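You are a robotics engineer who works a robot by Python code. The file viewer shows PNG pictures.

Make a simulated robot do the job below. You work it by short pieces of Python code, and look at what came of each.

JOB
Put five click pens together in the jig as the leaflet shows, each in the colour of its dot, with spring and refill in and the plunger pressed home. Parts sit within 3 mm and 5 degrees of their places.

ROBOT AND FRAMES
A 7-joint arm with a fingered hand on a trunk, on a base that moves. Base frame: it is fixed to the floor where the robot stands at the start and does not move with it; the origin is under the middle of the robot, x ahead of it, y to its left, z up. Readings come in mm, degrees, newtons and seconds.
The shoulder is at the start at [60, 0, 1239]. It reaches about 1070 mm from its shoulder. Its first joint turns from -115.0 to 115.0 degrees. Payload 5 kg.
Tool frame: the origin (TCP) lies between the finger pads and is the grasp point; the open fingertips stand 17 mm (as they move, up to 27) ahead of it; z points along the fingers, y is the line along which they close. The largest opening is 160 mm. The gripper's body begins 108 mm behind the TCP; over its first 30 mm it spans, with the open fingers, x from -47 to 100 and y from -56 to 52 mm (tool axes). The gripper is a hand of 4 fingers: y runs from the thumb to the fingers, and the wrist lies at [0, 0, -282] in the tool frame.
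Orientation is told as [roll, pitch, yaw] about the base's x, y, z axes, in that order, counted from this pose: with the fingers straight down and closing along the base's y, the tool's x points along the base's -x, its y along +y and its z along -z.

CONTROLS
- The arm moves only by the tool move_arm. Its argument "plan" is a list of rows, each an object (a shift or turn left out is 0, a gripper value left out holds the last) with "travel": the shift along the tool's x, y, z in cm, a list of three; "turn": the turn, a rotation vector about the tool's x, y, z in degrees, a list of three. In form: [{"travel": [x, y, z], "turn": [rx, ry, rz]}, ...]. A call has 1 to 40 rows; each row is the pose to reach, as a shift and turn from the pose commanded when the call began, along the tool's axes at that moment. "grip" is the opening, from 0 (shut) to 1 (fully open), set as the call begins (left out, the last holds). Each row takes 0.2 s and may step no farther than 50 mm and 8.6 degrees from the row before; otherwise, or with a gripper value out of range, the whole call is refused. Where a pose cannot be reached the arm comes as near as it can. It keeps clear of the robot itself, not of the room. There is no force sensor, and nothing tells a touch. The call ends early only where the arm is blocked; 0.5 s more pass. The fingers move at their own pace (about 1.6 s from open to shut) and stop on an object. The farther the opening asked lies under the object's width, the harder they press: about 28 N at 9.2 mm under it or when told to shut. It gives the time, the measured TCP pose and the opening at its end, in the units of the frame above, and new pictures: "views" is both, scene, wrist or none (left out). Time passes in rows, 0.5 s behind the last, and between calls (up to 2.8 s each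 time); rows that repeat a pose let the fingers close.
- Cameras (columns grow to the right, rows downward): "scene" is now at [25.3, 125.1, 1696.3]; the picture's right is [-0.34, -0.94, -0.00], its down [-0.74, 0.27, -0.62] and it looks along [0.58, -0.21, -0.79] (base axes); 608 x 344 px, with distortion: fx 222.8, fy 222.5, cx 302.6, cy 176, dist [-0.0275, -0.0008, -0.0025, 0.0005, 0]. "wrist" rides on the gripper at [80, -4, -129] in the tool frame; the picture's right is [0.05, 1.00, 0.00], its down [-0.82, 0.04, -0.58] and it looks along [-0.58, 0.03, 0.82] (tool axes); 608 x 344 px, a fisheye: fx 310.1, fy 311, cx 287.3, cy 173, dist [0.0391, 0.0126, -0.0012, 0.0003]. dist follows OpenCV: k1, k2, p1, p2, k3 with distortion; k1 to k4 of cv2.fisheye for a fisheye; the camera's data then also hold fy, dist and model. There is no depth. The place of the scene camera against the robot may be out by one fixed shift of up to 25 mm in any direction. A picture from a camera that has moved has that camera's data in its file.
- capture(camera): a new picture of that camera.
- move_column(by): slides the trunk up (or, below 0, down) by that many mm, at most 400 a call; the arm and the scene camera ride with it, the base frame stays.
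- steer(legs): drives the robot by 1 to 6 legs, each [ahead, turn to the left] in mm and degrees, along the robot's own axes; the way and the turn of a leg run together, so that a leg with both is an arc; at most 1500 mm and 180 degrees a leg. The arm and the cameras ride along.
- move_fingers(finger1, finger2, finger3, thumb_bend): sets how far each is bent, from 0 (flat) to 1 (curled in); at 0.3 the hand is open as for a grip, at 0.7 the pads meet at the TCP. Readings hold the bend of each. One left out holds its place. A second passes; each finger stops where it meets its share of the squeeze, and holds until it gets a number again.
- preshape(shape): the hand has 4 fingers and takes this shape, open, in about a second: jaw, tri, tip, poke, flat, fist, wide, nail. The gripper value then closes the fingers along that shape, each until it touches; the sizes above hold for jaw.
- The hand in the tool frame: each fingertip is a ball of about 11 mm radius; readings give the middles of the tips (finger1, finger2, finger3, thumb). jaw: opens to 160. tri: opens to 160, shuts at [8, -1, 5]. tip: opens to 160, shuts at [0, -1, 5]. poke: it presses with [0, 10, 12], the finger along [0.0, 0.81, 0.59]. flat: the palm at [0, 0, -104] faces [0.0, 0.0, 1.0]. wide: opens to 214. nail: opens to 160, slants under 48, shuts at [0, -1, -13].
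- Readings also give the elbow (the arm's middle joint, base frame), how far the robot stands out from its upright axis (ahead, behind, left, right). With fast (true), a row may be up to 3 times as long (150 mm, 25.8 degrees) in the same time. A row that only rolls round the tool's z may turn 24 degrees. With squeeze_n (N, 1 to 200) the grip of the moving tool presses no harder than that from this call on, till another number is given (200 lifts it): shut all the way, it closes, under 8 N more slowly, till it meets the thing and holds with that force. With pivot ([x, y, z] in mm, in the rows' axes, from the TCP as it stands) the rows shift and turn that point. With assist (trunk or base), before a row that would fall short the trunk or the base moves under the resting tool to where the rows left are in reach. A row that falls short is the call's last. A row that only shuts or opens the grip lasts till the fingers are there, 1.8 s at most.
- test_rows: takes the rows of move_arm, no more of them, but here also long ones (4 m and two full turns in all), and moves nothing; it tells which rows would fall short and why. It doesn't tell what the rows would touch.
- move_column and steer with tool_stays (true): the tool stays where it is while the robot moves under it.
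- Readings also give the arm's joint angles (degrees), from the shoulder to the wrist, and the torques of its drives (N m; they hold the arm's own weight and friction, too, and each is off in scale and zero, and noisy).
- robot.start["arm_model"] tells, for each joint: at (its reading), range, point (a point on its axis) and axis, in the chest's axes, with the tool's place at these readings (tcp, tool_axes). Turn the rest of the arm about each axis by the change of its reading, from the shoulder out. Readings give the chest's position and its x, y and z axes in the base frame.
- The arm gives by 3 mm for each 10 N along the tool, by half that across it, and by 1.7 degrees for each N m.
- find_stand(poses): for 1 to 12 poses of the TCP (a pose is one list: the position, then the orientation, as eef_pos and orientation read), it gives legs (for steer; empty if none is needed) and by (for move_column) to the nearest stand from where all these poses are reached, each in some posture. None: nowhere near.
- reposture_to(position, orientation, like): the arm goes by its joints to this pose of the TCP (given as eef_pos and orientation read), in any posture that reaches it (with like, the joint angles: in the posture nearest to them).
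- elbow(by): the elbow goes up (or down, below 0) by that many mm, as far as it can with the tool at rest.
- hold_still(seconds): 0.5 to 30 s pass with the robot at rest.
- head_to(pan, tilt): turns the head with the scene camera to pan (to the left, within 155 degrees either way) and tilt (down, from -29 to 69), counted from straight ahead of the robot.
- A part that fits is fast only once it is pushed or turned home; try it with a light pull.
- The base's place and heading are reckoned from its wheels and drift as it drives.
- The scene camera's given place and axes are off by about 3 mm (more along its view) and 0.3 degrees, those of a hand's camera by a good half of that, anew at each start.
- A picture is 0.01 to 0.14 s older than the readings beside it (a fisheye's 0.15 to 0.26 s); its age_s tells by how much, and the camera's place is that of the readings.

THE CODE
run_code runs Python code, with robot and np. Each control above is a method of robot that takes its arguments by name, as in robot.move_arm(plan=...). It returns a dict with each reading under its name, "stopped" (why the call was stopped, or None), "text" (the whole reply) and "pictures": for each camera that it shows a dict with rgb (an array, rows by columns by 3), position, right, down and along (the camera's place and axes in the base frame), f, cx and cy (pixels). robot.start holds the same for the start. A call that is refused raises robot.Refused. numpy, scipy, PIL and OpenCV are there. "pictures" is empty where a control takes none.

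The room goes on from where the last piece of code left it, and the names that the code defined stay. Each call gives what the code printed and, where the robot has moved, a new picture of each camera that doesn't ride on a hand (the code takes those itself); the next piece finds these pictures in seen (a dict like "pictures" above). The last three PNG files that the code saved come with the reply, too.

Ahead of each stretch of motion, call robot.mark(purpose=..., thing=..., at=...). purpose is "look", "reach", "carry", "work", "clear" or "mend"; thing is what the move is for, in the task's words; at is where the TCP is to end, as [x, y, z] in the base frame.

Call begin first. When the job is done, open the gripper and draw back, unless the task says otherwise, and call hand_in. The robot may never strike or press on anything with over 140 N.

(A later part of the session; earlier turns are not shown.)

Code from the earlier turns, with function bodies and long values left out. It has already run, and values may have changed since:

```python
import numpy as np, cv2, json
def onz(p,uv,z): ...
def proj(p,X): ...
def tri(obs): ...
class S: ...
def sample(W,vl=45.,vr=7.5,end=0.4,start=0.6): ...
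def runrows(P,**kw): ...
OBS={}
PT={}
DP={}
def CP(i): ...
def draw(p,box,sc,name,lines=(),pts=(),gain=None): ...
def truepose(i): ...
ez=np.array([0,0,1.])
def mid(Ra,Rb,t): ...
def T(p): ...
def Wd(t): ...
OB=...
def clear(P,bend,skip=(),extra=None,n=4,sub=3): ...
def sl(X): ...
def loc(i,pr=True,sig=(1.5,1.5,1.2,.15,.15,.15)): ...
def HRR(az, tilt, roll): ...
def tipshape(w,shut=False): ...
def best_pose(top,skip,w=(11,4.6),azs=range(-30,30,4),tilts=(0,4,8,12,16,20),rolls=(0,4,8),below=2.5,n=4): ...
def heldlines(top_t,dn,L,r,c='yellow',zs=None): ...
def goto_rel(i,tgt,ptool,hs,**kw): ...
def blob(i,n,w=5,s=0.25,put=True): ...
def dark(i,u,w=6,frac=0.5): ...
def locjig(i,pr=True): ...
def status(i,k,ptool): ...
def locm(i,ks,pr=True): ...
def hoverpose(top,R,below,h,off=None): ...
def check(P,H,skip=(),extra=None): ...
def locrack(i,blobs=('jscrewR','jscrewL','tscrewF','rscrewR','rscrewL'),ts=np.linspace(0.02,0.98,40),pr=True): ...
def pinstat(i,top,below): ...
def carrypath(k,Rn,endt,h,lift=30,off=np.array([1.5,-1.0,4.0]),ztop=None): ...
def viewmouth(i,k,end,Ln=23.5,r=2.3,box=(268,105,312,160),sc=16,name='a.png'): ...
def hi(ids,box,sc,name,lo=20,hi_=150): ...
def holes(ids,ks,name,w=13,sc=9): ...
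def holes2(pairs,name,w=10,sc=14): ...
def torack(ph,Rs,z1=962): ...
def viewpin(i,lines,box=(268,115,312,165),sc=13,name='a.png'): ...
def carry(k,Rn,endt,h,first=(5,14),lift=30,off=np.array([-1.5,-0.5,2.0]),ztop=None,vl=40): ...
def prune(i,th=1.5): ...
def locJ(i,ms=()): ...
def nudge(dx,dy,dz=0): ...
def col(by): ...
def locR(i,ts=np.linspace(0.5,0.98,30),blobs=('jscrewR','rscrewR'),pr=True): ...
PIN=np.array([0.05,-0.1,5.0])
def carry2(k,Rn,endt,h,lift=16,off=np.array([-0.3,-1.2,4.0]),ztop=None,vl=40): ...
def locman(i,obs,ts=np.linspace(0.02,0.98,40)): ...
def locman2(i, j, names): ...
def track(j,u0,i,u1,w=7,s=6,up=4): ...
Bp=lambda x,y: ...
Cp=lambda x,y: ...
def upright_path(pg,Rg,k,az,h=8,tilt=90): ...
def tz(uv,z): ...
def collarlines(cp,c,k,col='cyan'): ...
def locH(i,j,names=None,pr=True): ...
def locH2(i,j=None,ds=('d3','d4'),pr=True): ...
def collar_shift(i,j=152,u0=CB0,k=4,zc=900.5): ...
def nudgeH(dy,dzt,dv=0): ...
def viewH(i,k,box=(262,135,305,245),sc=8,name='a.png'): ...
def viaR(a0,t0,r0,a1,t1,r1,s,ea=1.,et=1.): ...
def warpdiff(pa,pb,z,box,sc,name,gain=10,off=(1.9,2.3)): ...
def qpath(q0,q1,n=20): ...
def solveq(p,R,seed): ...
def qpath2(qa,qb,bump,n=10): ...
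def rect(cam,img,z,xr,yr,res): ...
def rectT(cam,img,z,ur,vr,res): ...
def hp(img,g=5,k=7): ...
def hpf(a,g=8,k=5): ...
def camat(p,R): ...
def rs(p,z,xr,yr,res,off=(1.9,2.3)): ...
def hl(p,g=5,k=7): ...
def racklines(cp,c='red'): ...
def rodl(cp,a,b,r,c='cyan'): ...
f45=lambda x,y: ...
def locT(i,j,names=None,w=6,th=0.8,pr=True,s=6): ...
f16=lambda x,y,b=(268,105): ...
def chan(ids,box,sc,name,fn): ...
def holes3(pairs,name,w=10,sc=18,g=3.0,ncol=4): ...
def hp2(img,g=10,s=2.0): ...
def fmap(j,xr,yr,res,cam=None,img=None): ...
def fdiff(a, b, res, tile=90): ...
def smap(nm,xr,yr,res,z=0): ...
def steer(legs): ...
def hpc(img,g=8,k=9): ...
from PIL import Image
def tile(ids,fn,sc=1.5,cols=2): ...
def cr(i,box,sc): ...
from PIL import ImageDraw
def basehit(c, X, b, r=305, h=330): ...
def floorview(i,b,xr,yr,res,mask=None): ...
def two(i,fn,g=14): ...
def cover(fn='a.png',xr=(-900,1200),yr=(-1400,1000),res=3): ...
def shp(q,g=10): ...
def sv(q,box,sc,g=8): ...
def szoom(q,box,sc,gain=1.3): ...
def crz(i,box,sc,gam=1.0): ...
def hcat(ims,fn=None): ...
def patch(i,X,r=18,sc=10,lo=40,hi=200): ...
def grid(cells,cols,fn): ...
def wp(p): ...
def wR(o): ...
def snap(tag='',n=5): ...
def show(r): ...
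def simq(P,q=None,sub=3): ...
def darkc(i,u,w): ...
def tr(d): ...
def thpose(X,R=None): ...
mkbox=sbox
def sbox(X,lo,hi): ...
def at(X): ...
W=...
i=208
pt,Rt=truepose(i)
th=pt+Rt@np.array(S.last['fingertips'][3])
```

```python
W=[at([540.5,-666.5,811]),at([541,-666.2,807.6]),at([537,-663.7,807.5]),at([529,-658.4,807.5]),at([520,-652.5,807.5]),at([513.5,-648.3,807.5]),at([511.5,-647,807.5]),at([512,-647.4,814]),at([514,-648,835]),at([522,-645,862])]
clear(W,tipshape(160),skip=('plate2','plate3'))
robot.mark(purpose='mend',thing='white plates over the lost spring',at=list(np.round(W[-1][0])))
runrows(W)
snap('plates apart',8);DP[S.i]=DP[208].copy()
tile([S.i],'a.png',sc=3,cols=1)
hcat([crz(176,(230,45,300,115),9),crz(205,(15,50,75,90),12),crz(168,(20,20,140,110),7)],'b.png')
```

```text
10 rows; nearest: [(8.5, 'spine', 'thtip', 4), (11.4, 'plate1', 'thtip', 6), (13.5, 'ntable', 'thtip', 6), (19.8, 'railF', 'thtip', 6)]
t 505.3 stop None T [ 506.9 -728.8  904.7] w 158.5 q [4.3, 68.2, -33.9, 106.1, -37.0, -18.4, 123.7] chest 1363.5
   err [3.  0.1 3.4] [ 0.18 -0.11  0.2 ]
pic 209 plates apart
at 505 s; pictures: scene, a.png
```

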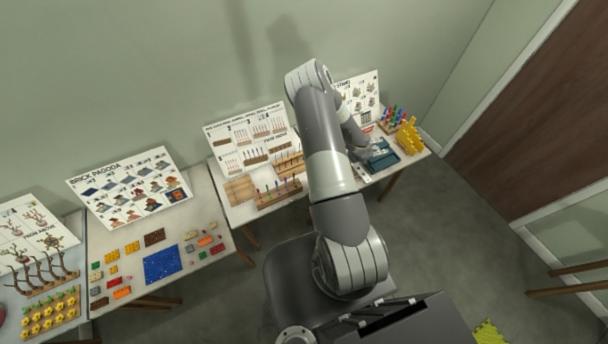

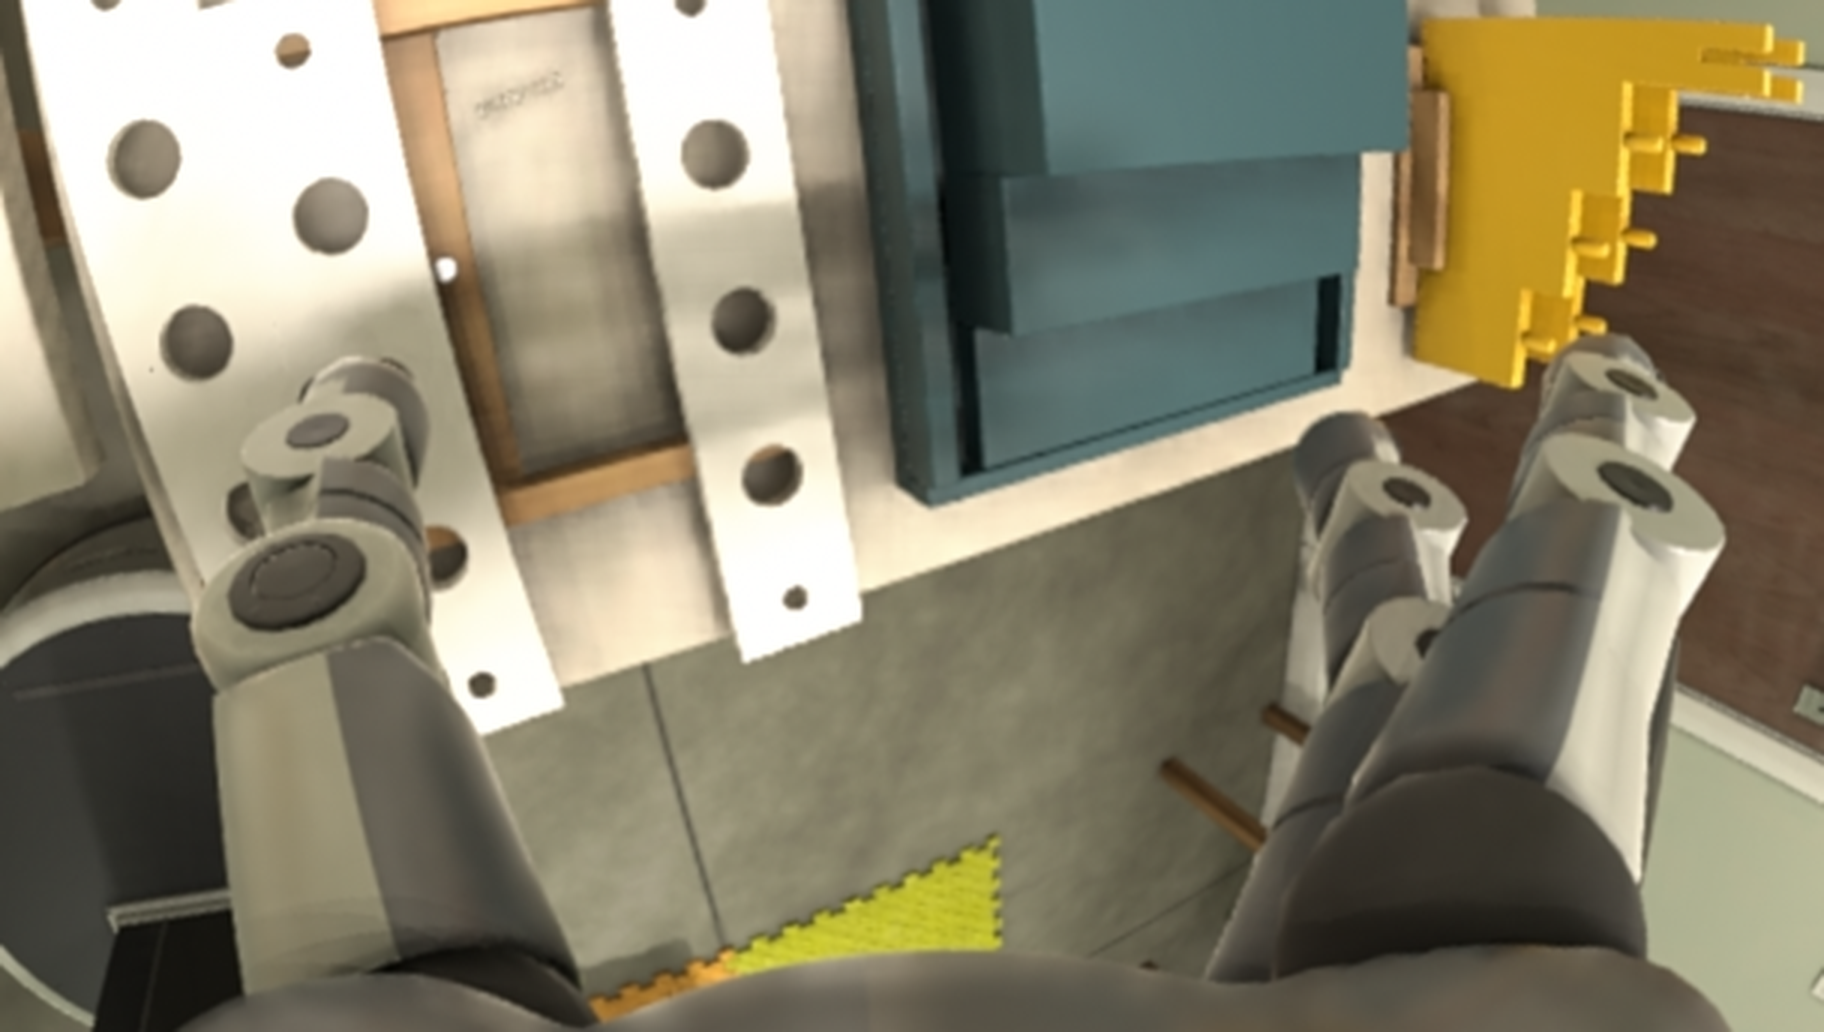

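```python
i=209
PT['p3c']=Wd([512.8,-738.5,799.5]);PT['p3b']=Wd([557.2,-737.3,799.5]);PT['p3f']=Wd([468,-739.8,799.5]);PT['p3sF']=Wd([428.3,-740.9,799.5]);PT['p3sB']=Wd([596.7,-736.4,799.5])
for n,(x,y) in dict(p3c=(743,320),p3b=(715,154),p3f=(772,475),p3sF=(795,598),tealFL=(931,507)).items(): OBS[(i,n)]=((x+.5)/3-.5,(y+.5)/3-.5,0.4)
loc(i)
def t3(i,u,z): return T(onz(CP(i),((u[0]+.5)/3-.5,(u[1]+.5)/3-.5),z)[0]).round(1)
for n,u,z in (('p2 sB',(293,50),799.5),('p2 b',(331,216),799.5),('p2 sF',(482,684),799.5),('p1 b',(144,159),799.5),('p1 c',(197,343),799.5),('spine R',(437,40),785),('spine R2',(521,470),785),('screw',(446,268),786),('spring L',(475,110),784.2),('spring R',(562,82),784.2),('railB f',(500,24),795),('railF b',(600,462),795)): print(n,t3(i,u,z))
hcat([crz(176,(235,50,290,110),10),crz(205,(15,50,75,90),10),crz(209,(140,10,200,55),12)],'c.png')
for j in range(0,20): print(j,S.pics[j].get('tag'))
```

```text
loc 209 [-0.17  5.02 -1.21  0.04 -0.02 -0.04] sd [0.34 0.41 0.73] res {'p3c': [0.1, 0.1], 'p3b': [-0.2, -0.0], 'p3f': [-0.0, -0.1], 'p3sF': [0.1, -0.5], 'tealFL': [-0.1, 0.7]}
p2 sB [ 600.9 -640.6  799.5]
p2 b [ 561.  -641.9  799.5]
p2 sF [ 431.6 -645.9  799.5]
p1 b [ 585.3 -601.2  799.5]
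p1 c [ 540.6 -602.7  799.5]
spine R [ 598.3 -674.4  785. ]
spine R2 [ 483.5 -673.1  785. ]
screw [ 541.3 -666.1  786. ]
spring L [ 579.1 -681.   784.2]
spring R [ 582.2 -704.1  784.2]
railB f [ 598.  -689.7  795. ]
railF b [ 483.  -693.9  795. ]
0 leaflet
1 jig
2 leaflet close
3 leaflet close rest
4 pre blue
5 curl
6 hover blue
7 at blue
8 blue closed
9 blue closed rest
10 blue closed 2
11 blue lifted
12 blue lifted 2
13 blue over hole
14 blue in
15 blue seated
16 blue pull
17 blue released
18 hover black
19 black closed
at 505 s; pictures: c.png
```

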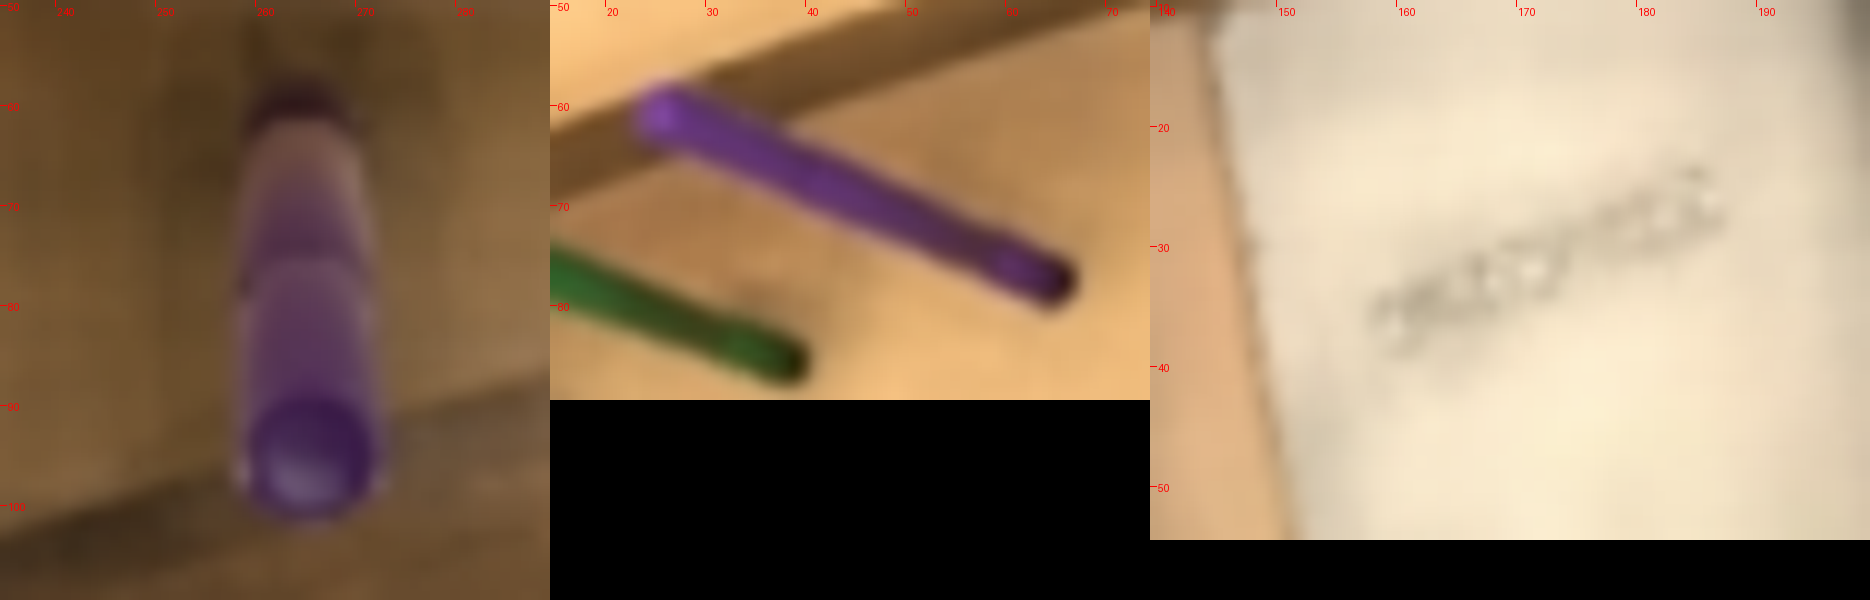

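```python
tile([3,0],'a.png',sc=3,cols=1)
print(best_pose(T(PT['pl4t']),('pl4',),w=(14,5),azs=range(-30,40,5),tilts=(0,4,8,12),rolls=(-4.4,),below=4,n=6))
```

```text
[((4.8, 'pl3', 'thtip'), -25, 12, -4.4), ((4.0, 'pl3', 'thtip'), -20, 4, -4.4), ((3.7, 'pl3', 'thtip'), 35, 12, -4.4), ((3.4, 'rf3', 'thmid'), -25, 8, -4.4), ((3.3, 'pl3', 'thtip'), -20, 8, -4.4), ((3.2, 'pl3', 'thtip'), 35, 8, -4.4)]
at 505 s; pictures: none, as the robot has not moved
```

```python
tile([3],'a.png',sc=3,cols=1);tile([0],'b.png',sc=3,cols=1)
```

```text
at 505 s; pictures: a.png, b.png
```

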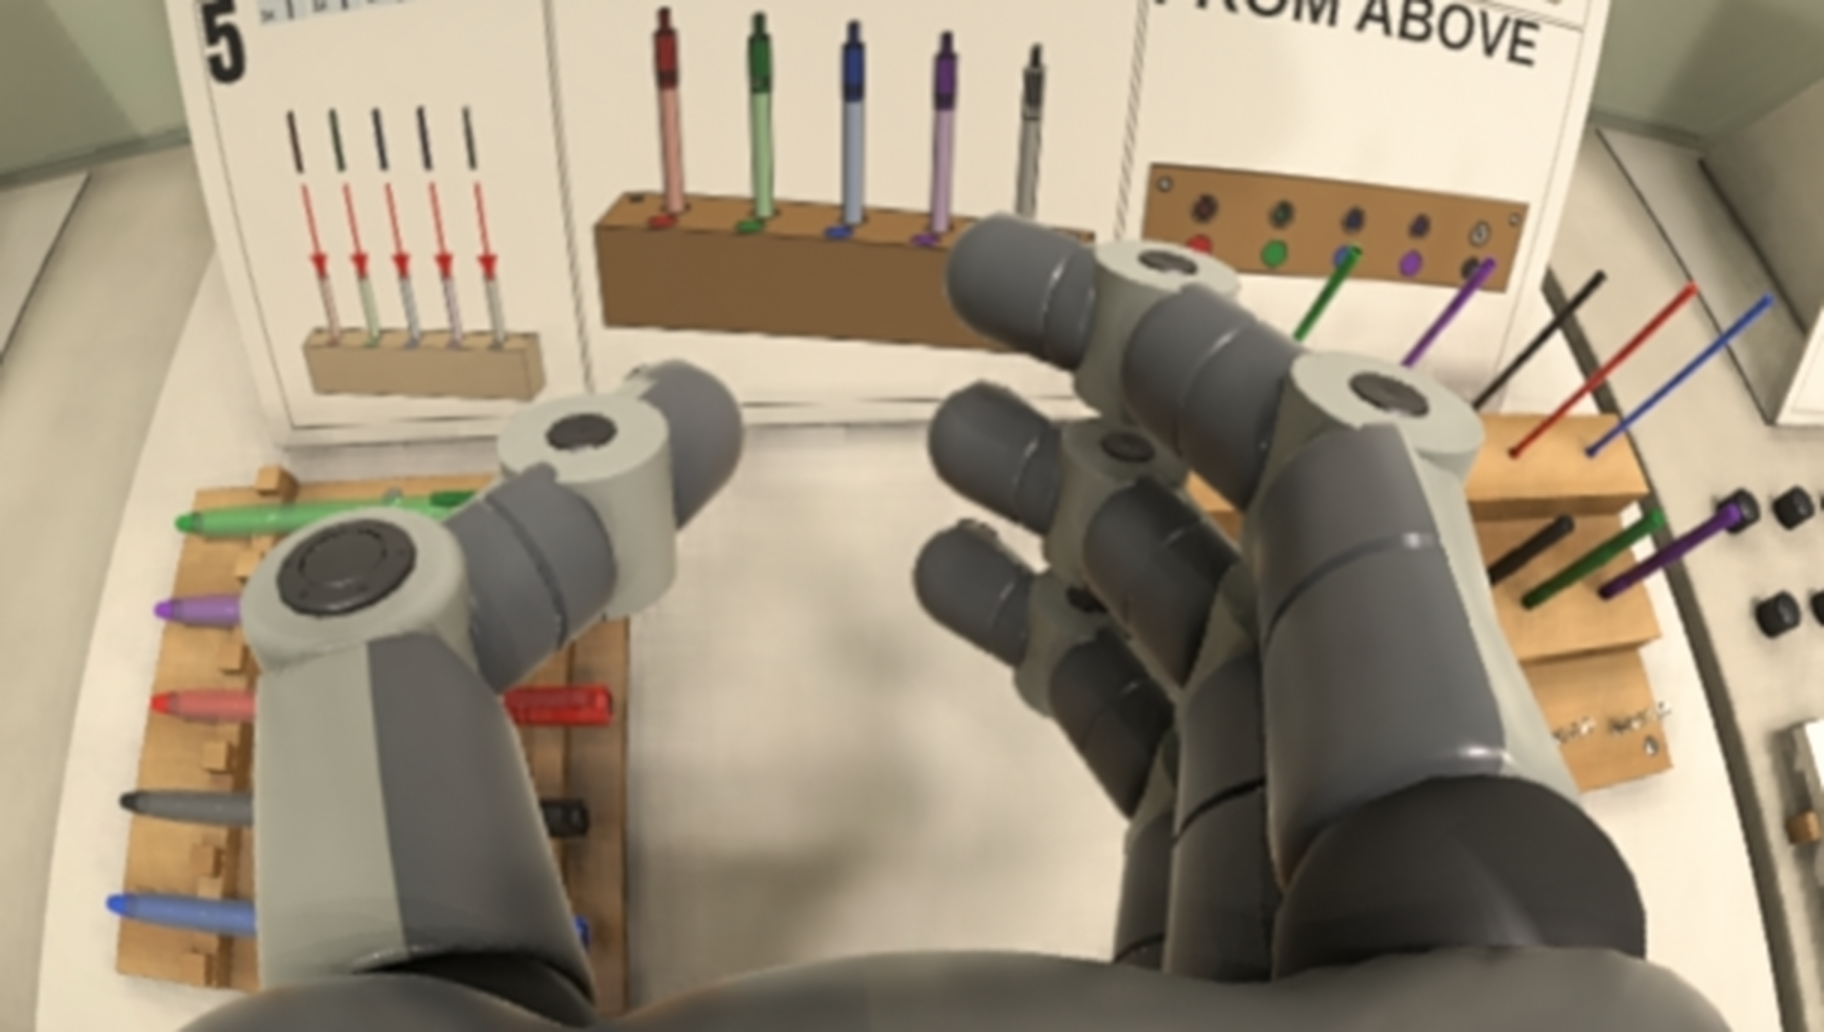

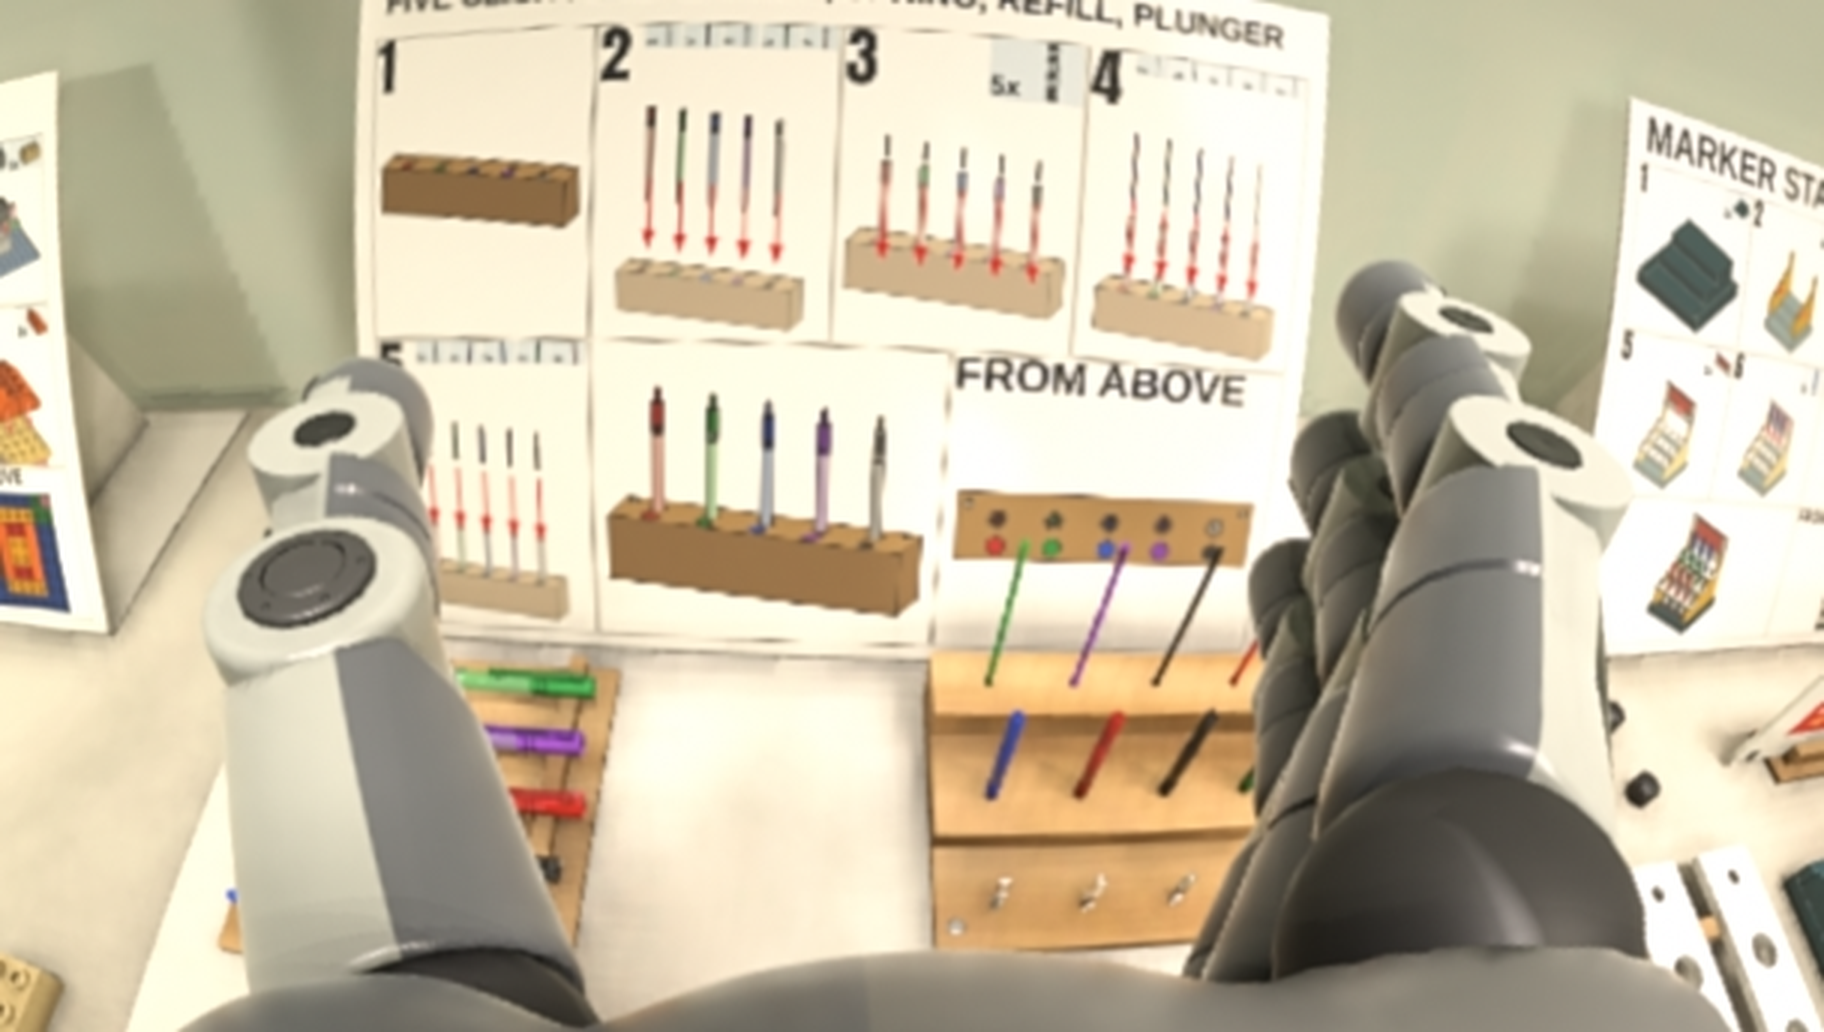

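```python
OB['plate1']=mkbox(441,641,-581,-624,795,800);OB['plate2']=mkbox(415,617,-621,-665,795,800);OB['plate3']=mkbox(412,613,-717,-761,795,800)
for b in (4,6,8):
    print(b,best_pose(T(PT['rf4t']),('rf4',),w=(12,3.3),azs=range(-45,70,5),tilts=(0,4,8),rolls=(-4.4,),below=b,n=8))
```

```text
4 [((16.2, 'rf3', 'thtip'), -45, 0, -4.4), ((15.5, 'rf3', 'thtip'), -45, 4, -4.4), ((14.8, 'rf3', 'thtip'), -45, 8, -4.4), ((14.2, 'rf3', 'thtip'), -40, 0, -4.4), ((13.7, 'rf3', 'thtip'), -40, 4, -4.4), ((13.2, 'rf3', 'thtip'), 55, 8, -4.4), ((12.9, 'rf3', 'thtip'), -40, 8, -4.4), ((12.7, 'rf3', 'thtip'), 55, 4, -4.4)]
6 [((15.9, 'rf3', 'thtip'), -45, 0, -4.4), ((15.2, 'rf3', 'thtip'), -45, 4, -4.4), ((14.5, 'rf3', 'thtip'), -45, 8, -4.4), ((14.0, 'rf3', 'thtip'), -40, 0, -4.4), ((13.3, 'rf3', 'thtip'), -40, 4, -4.4), ((13.1, 'rf3', 'thtip'), 55, 8, -4.4), ((12.6, 'rf3', 'thtip'), 55, 4, -4.4), ((12.4, 'rf3', 'thtip'), -40, 8, -4.4)]
8 [((15.8, 'rf3', 'thtip'), -45, 0, -4.4), ((15.1, 'rf3', 'thtip'), -45, 4, -4.4), ((14.2, 'rf3', 'thtip'), -45, 8, -4.4), ((13.9, 'rf3', 'thtip'), -40, 0, -4.4), ((13.1, 'rf3', 'thtip'), 55, 8, -4.4), ((12.9, 'rf3', 'thtip'), -40, 4, -4.4), ((12.5, 'rf3', 'thtip'), 55, 4, -4.4), ((12.0, 'rf3', 'thtip'), -40, 8, -4.4)]
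at 505 s; pictures: none, as the robot has not moved
```

```python
Rr=HRR(50,4,-4.4);BEL=5
ph=hoverpose(PT['rf4t'],Rr,BEL,18,off=np.array([2.0,2.0,2.5]))
W=[(Wd([560,-690,950]),mid(S.R,Rr,.3)),(Wd([690,-545,955]),mid(S.R,Rr,.85)),(ph+ez*14,Rr),(ph,Rr)]
P=sample(W,vl=40,end=.25)
check(P[:6],tipshape(160));clear(P,tipshape(80));check(P,tipshape(12));print(len(P))
```

```text
q range [  8.  54. -29.  92. -72. -13.  69.] [ 40.  63.  27. 106. -48.  34. 123.] max step [14.8  7.4 21.1  3.5 19.7 15.2 18.5]
6 rows; nearest: [(57.6, 'plate2', 'thtip', 0), (60.5, 'plate1', 'thtip', 0), (71.4, 'spine', 'thtip', 0), (74.0, 'railF', 'thtip', 0)]
every row is in reach
11 rows; nearest: [(23.3, 'rf3', 'thtip', 10), (34.2, 'leaflet', 'f1mid', 10), (37.1, 'rf2', 'thtip', 10), (39.3, 'rf4', 'thtip', 10)]
q range [  8.  54. -29.  71. -72. -13.  45.] [ 40.  74.  35. 106. -48.  50. 123.] max step [14.8  7.4 21.1  6.  19.7 15.2 18.5]
11 rows; nearest: [(9.0, 'rf4', 'thtip', 10), (17.9, 'rf3', 'thtip', 10), (34.2, 'leaflet', 'f1mid', 10), (48.0, 'rf2', 'thtip', 10)]
every row is in reach
11
at 505 s; pictures: scene
```

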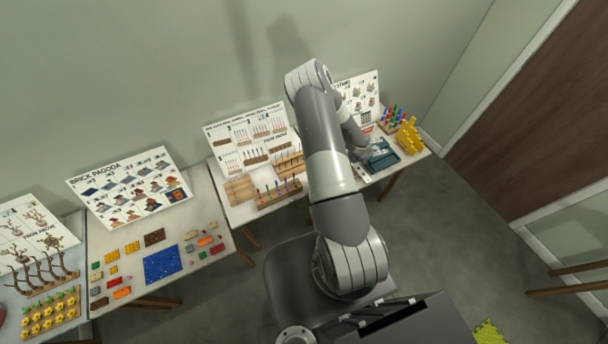

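```python
P=sample(W,vl=36,vr=6,end=.25)
robot.mark(purpose='mend',thing='blue refill, borrowed as a pusher for the spring',at=list(np.round(ph-ez*18)))
runrows(P,grip=12/160,squeeze_n=30)
S.last=robot.hold_still(seconds=0.5)
snap('hover rf4',8);i=S.i;DP[i]=np.array([0.,3,0.5,0,0,0]);print(S.last['fingertips'])
def marks(cp,names,c='lime'): return [(proj(cp,PT[n]),c) for n in names]
RN=['rf%d%s'%(k,s) for k in range(5) for s in 'bt']+['pl%d%s'%(k,s) for k in range(5) for s in 'bt']+['rscrewR','rscrewL']
_=draw(S.pics[i],(0,0,608,344),3,'a.png',lines=racklines(CP(i)),pts=marks(CP(i),RN))
```

```text
t 508.3 stop None T [ 740.9 -494.8  916.8] w 12.0 q [30.2, 73.0, 32.5, 72.4, -59.0, 48.0, 45.0] chest 1362.1
   err [1.3 1.8 2.3] [ 0.18 -0.27  0.31]
pic 210 hover rf4
[[30.9, 124.4, -14.2], [0.1, 15.5, 5.6], [-29.1, 121.9, -12.2], [0.0, -19.5, 3.8]]
at 509 s; pictures: scene, a.png
```

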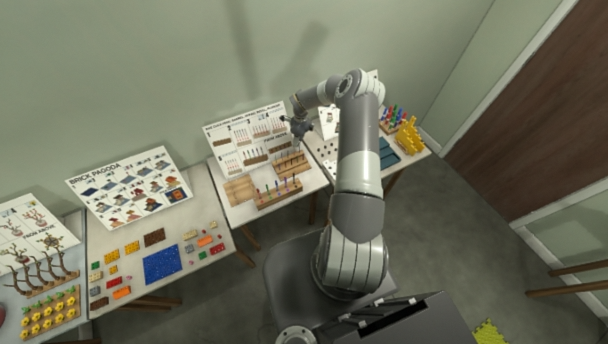

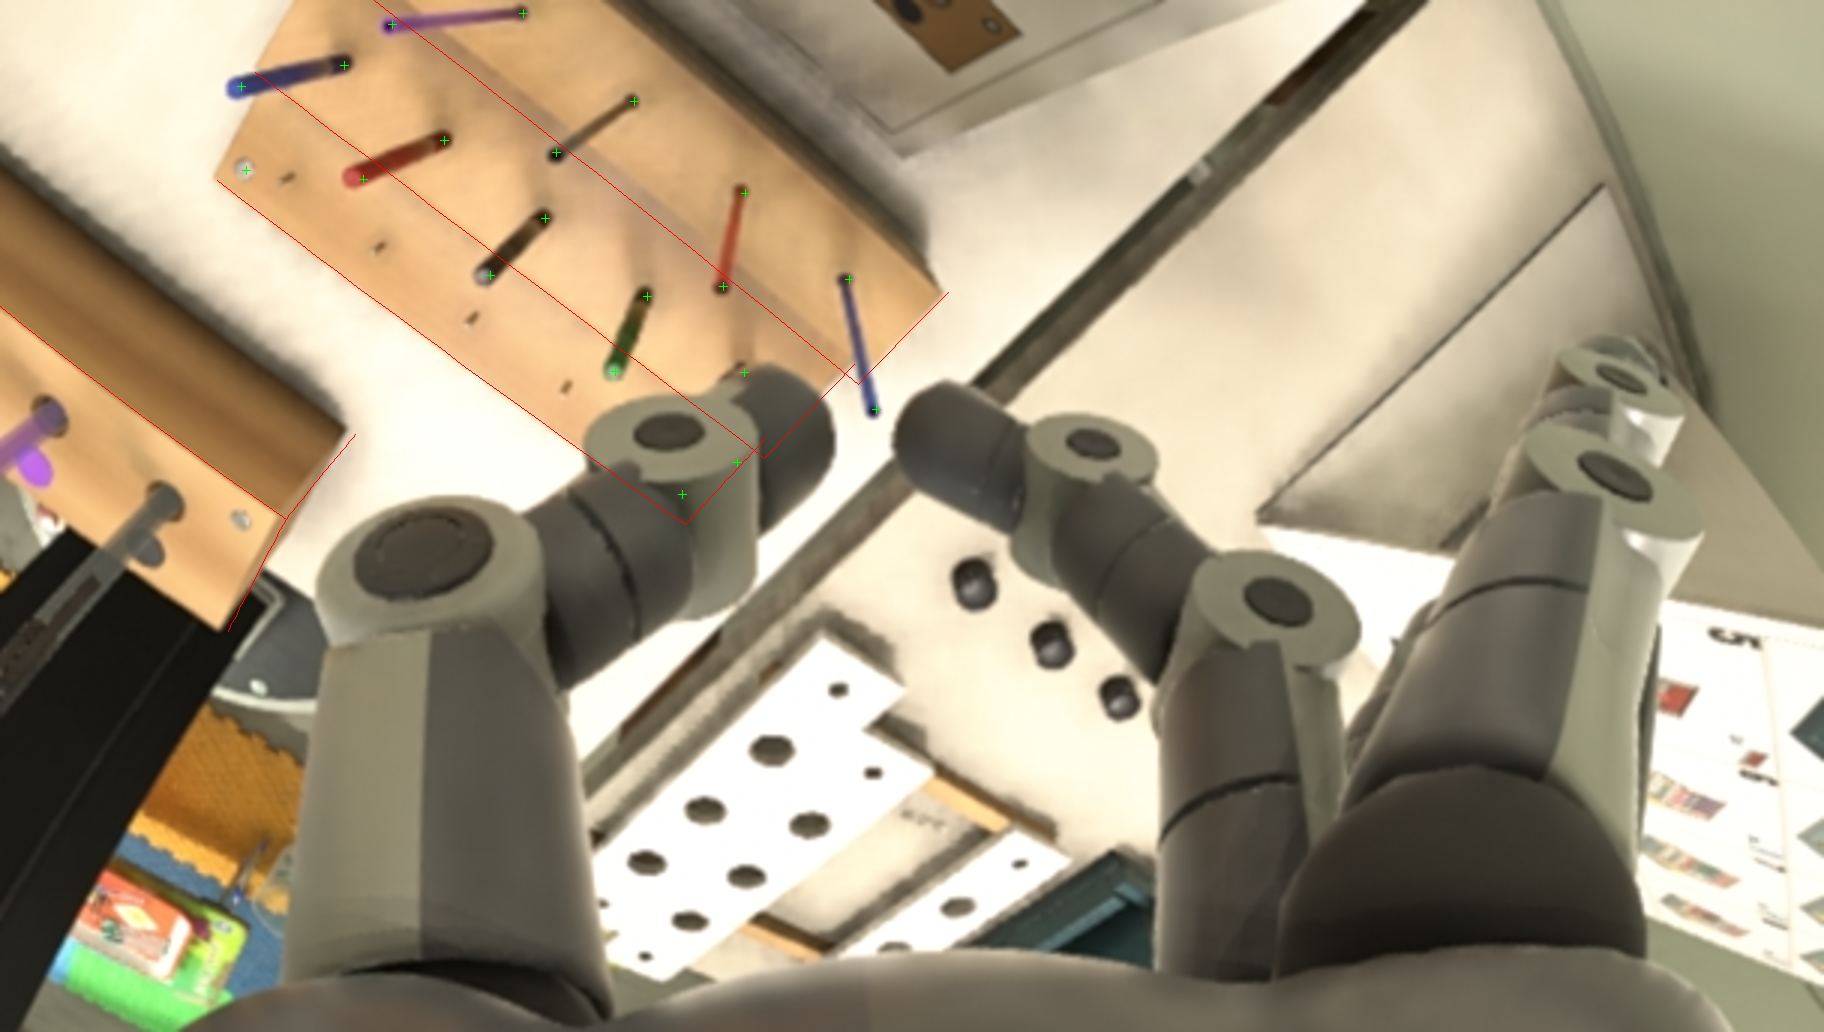

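```python
def feat(i,names,fn='a.png',r=9,sc=20,cols=5,gam=.75):
    cells=[];cp=CP(i)
    for n in names:
        X=PT[n] if isinstance(n,str) else n;u=proj(cp,X)[0];x,y=int(round(u[0])),int(round(u[1]))
        if not(0<=x<608 and 0<=y<344): continue
        a=np.pad(S.pics[i]['rgb'],((r,r),(r,r),(0,0)),'edge')[y:y+2*r+1,x:x+2*r+1].astype(float)
        im=Image.fromarray((255*(a/255)**gam).astype(np.uint8)).resize(((2*r+1)*sc,)*2,Image.BICUBIC);d=ImageDraw.Draw(im)
        cx,cy=(u[0]-x+r+.5)*sc,(u[1]-y+r+.5)*sc;d.line([(cx-9,cy),(cx+9,cy)],fill='lime');d.line([(cx,cy-9),(cx,cy+9)],fill='lime')
        d.text((2,2),f'{n if isinstance(n,str) else ""} {u[0]:.1f},{u[1]:.1f}',fill=(255,0,0));cells.append(im)
    grid(cells,cols,fn)
for n in ('rscrewL','jscrewR'): print(blob(i,n,w=4,s=0.3))
feat(i,['rf4t','rf4b','rf3t','rf3b','rf2t','rf2b','rf1t','rf1b','rscrewL','jscrewR','pl0b','pl1b','pl2b','pl3b','h4'])
```

```text
(array([81.3 , 56.38]), np.float64(67.0))
(array([ 81.65, 172.97]), np.float64(36.0))
at 509 s; pictures: a.png
```

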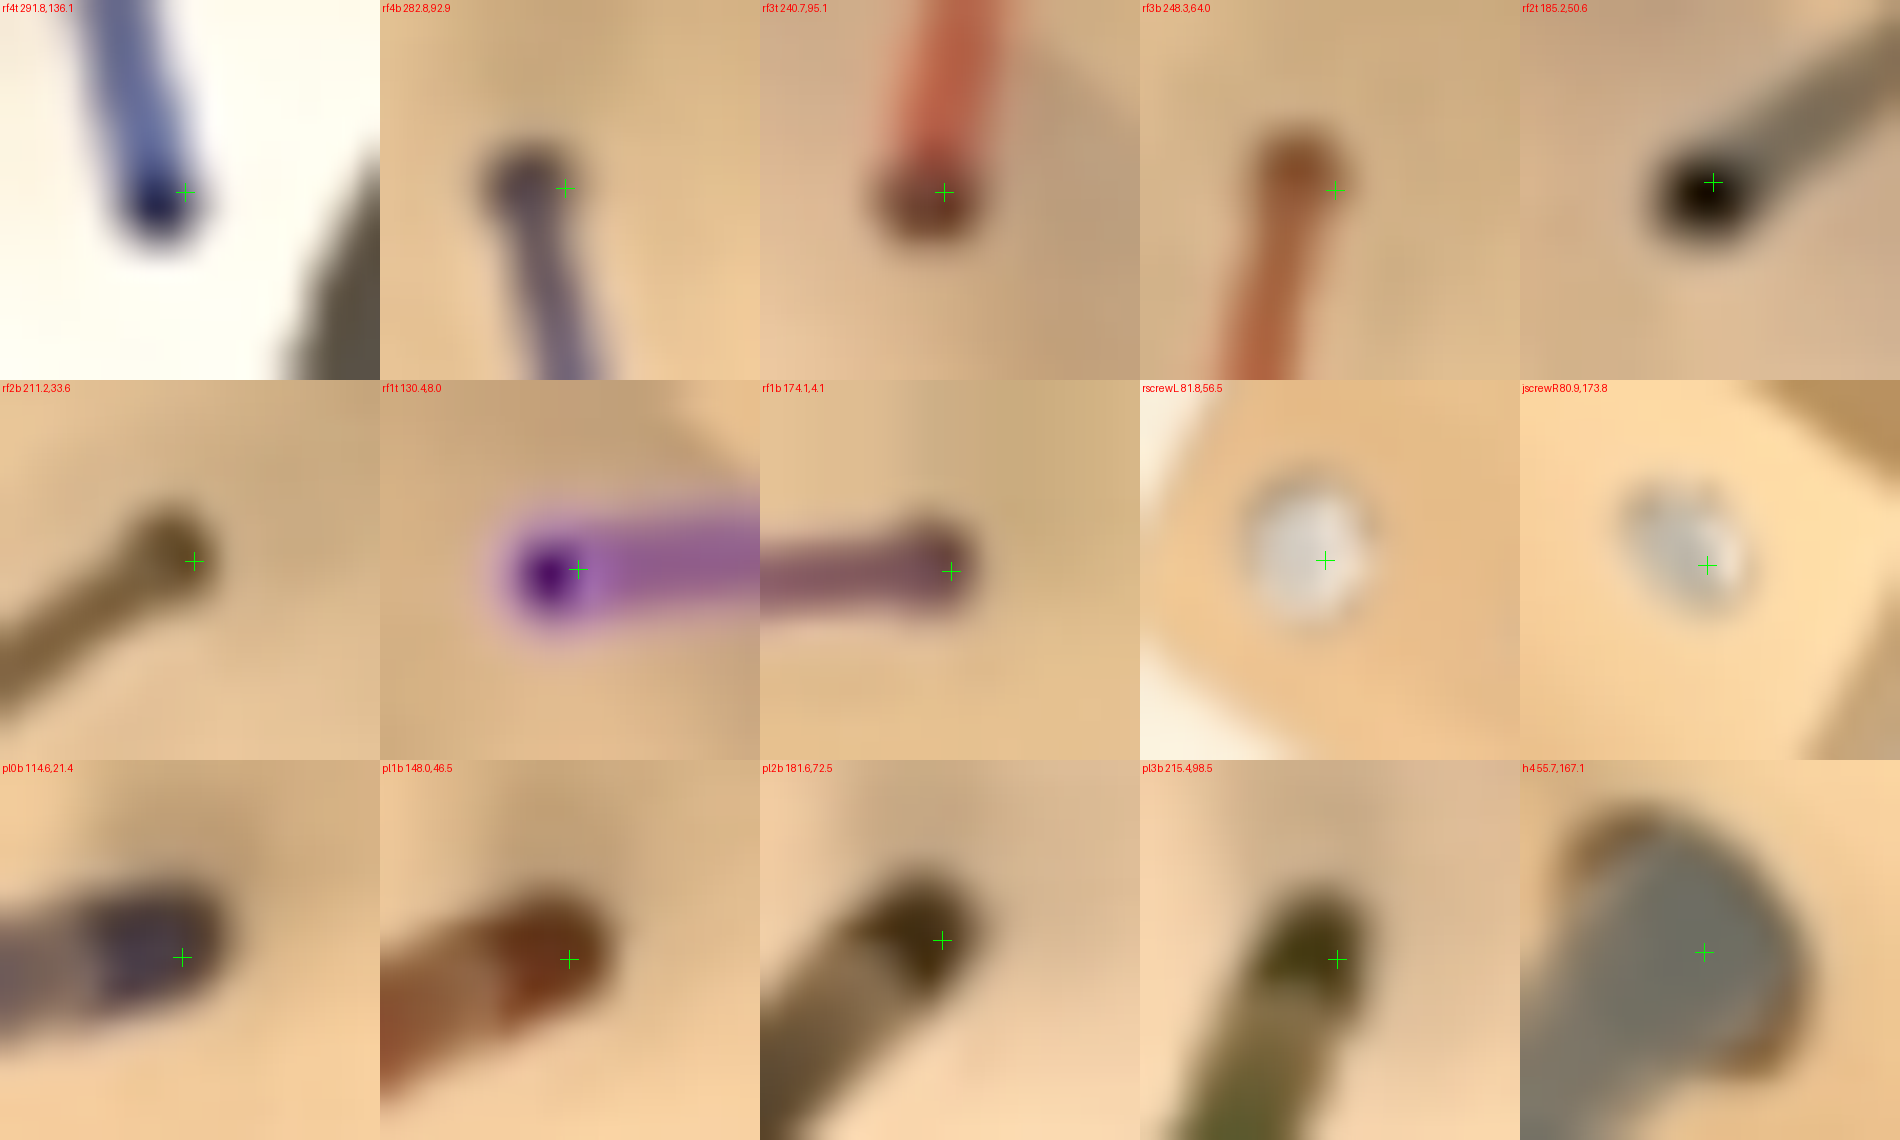

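```python
def seto(i,d,s=0.3):
    cp=CP(i)
    for n,o in d.items(): u=proj(cp,PT[n])[0]+o;OBS[(i,n)]=(u[0],u[1],s)
seto(i,dict(rf4t=(-1.3,.75),rf4b=(-1.85,-.1),rf3t=(-.8,.55),rf3b=(-1.85,-.8),rf2t=(-.65,.75),rf2b=(-1.1,-.3),rf1t=(-1.4,.25),rf1b=(-.95,-.4),rscrewL=(-.85,-.4),jscrewR=(-1.05,-.9),pl0b=(-.5,-.95),pl1b=(-.65,-.7),pl2b=(-.85,-.6),pl3b=(-1.15,-.85),h4=(-.9,-.5)),0.35)
loc(i,sig=(3,3,2,.25,.25,.25))
top=onz(CP(i),OBS[(i,'rf4t')][:2],899)[0];print(T(top).round(2));pinstat(i,top,BEL)
pt,Rt=truepose(i);print('down in tool',Rt.T@(-ez),'cmd-true',(S.p-pt).round(1))
```

```text
loc 210 [ 0.85  3.03  0.93 -0.37  0.12  0.2 ] sd [0.13 0.14 0.35] res {'rscrewL': [-0.2, -0.4], 'jscrewR': [0.1, 0.1], 'rf4t': [-0.0, -0.4], 'rf4b': [0.7, -0.2], 'rf3t': [-0.3, -0.0], 'rf3b': [0.8, 0.5], 'rf2t': [-0.3, -0.2], 'rf2b': [0.1, -0.0], 'rf1t': [0.4, 0.2], 'rf1b': [0.0, -0.0], 'pl0b': [-0.5, 0.3], 'pl1b': [-0.3, 0.1], 'pl2b': [-0.2, 0.1], 'pl3b': [0.1, 0.3], 'h4': [-0.0, -0.3]}
[ 741.99 -494.82  899.  ]
pinch above wanted 19.9 needed shift tool [-1.23  1.55  0.04]
down in tool [-0.07 -0.08  0.99] cmd-true [-1.5 -3.8 -4.4]
at 509 s; pictures: none, as the robot has not moved
```

```python
robot.mark(purpose='mend',thing='blue refill, borrowed as a pusher for the spring',at=list(np.round(top)))
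runrows(goto_rel(i,top-ez*BEL,PIN,(11,4,0)))
S.last=robot.hold_still(seconds=0.5)
snap('at rf4',8);j=i;i=S.i
locT(i,j,names=['rscrewL','jscrewR','rf3t','rf3b','rf2t','rf2b','pl0b','pl1b','pl2b','pl3b','rf4b'],w=5)
pinstat(i,top,BEL)
pt,Rt=truepose(i);dnn=Rt.T@(-ez)
viewpin(i,rodl(CP(i),top,top-ez*BEL,1.65)+heldlines(PIN-dnn*BEL,dnn,BEL,1.65),box=(272,132,308,172),sc=20)
```

```text
t 509.8 stop None T [ 740.4 -496.9  896.6] w 11.1 q [29.7, 75.4, 31.8, 70.5, -59.0, 46.9, 44.8] chest 1362.1
   err [0.8 1.6 2. ] [ 0.18 -0.27  0.31]
pic 211 at rf4
loc 211 [ 1.2   2.95  3.14 -0.35  0.12  0.19] sd [0.18 0.14 0.44] res {'rscrewL': [-0.1, -0.4], 'jscrewR': [0.4, -0.1], 'rf3t': [-0.4, -0.3], 'rf3b': [0.5, 0.6], 'rf2t': [0.1, -0.5], 'rf2b': [-0.0, 0.1], 'pl0b': [-0.5, 0.3], 'pl1b': [-0.6, 0.2], 'pl2b': [-0.0, 0.1], 'pl3b': [0.1, 0.4], 'rf4b': [0.6, -0.1]}
pinch above wanted 0.8 needed shift tool [-0.   -0.95 -0.08]
at 510 s; pictures: scene, a.png
```

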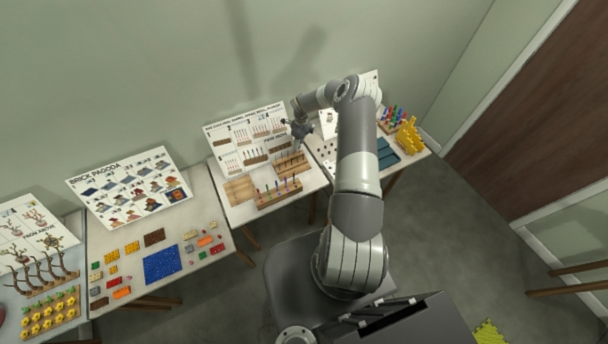

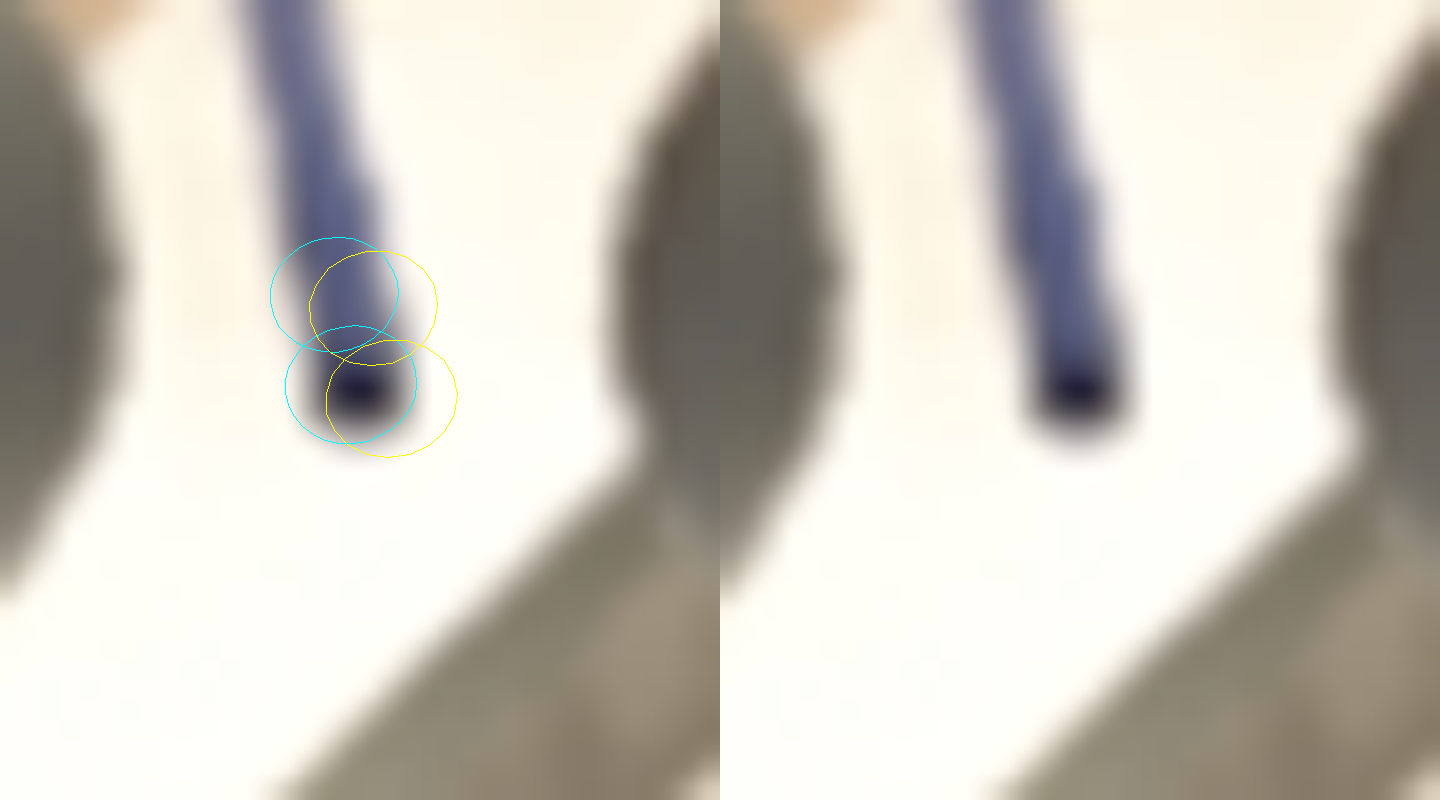

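```python
runrows([(S.p,S.R)],grip=1.2/160,squeeze_n=5)
snap('rf4 shut',4);print(S.last['fingertips'])
DP[S.i]=DP[i].copy();i1=S.i
col(32)
snap('rf4 lifted',8);print(S.last['fingertips']);i=S.i
locT(i,210,names=['rscrewL','jscrewR','rf3t','rf3b','rf2t','rf2b','pl0b','pl1b','pl2b','pl3b'],w=5)
hcat([crz(i1,(262,70,318,170),9,gam=.8),crz(i,(262,70,318,170),9,gam=.8)],'a.png')
```

```text
t 511.2 stop None T [ 740.2 -497.1  897.1] w 0.1 q [29.7, 75.3, 31.8, 70.6, -59.0, 46.9, 44.9] chest 1362.1
   err [0.6 1.3 2.5] [ 0.12 -0.34  0.3 ]
pic 212 rf4 shut
[[29.7, 119.4, -10.7], [1.0, 9.2, 5.8], [-30.0, 122.1, -12.6], [-0.4, -12.2, 4.3]]
t 512.2 stop None T [ 740.4 -498.5  914.7] w 0.1 q [30.2, 75.7, 32.7, 70.4, -60.3, 47.5, 45.2] chest 1380.5
   err [  1.1  -0.  -11.9] [ 0.11 -0.2   0.21]
pic 213 rf4 lifted
[[29.3, 110.4, -4.3], [1.0, 9.2, 5.8], [-29.7, 102.4, 1.8], [0.0, -11.2, 3.9]]
loc 213 [ 0.77  3.61  3.47 -0.21  0.2   0.18] sd [0.2  0.17 0.58] res {'rscrewL': [-0.2, -0.5], 'jscrewR': [0.4, 0.2], 'rf3t': [-0.3, -0.2], 'rf3b': [0.6, 0.3], 'rf2t': [-0.0, -0.5], 'rf2b': [0.2, 0.0], 'pl0b': [-0.3, 0.3], 'pl1b': [-0.2, 0.2], 'pl2b': [-0.2, -0.1], 'pl3b': [0.2, 0.5]}
at 512 s; pictures: scene, a.png
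```

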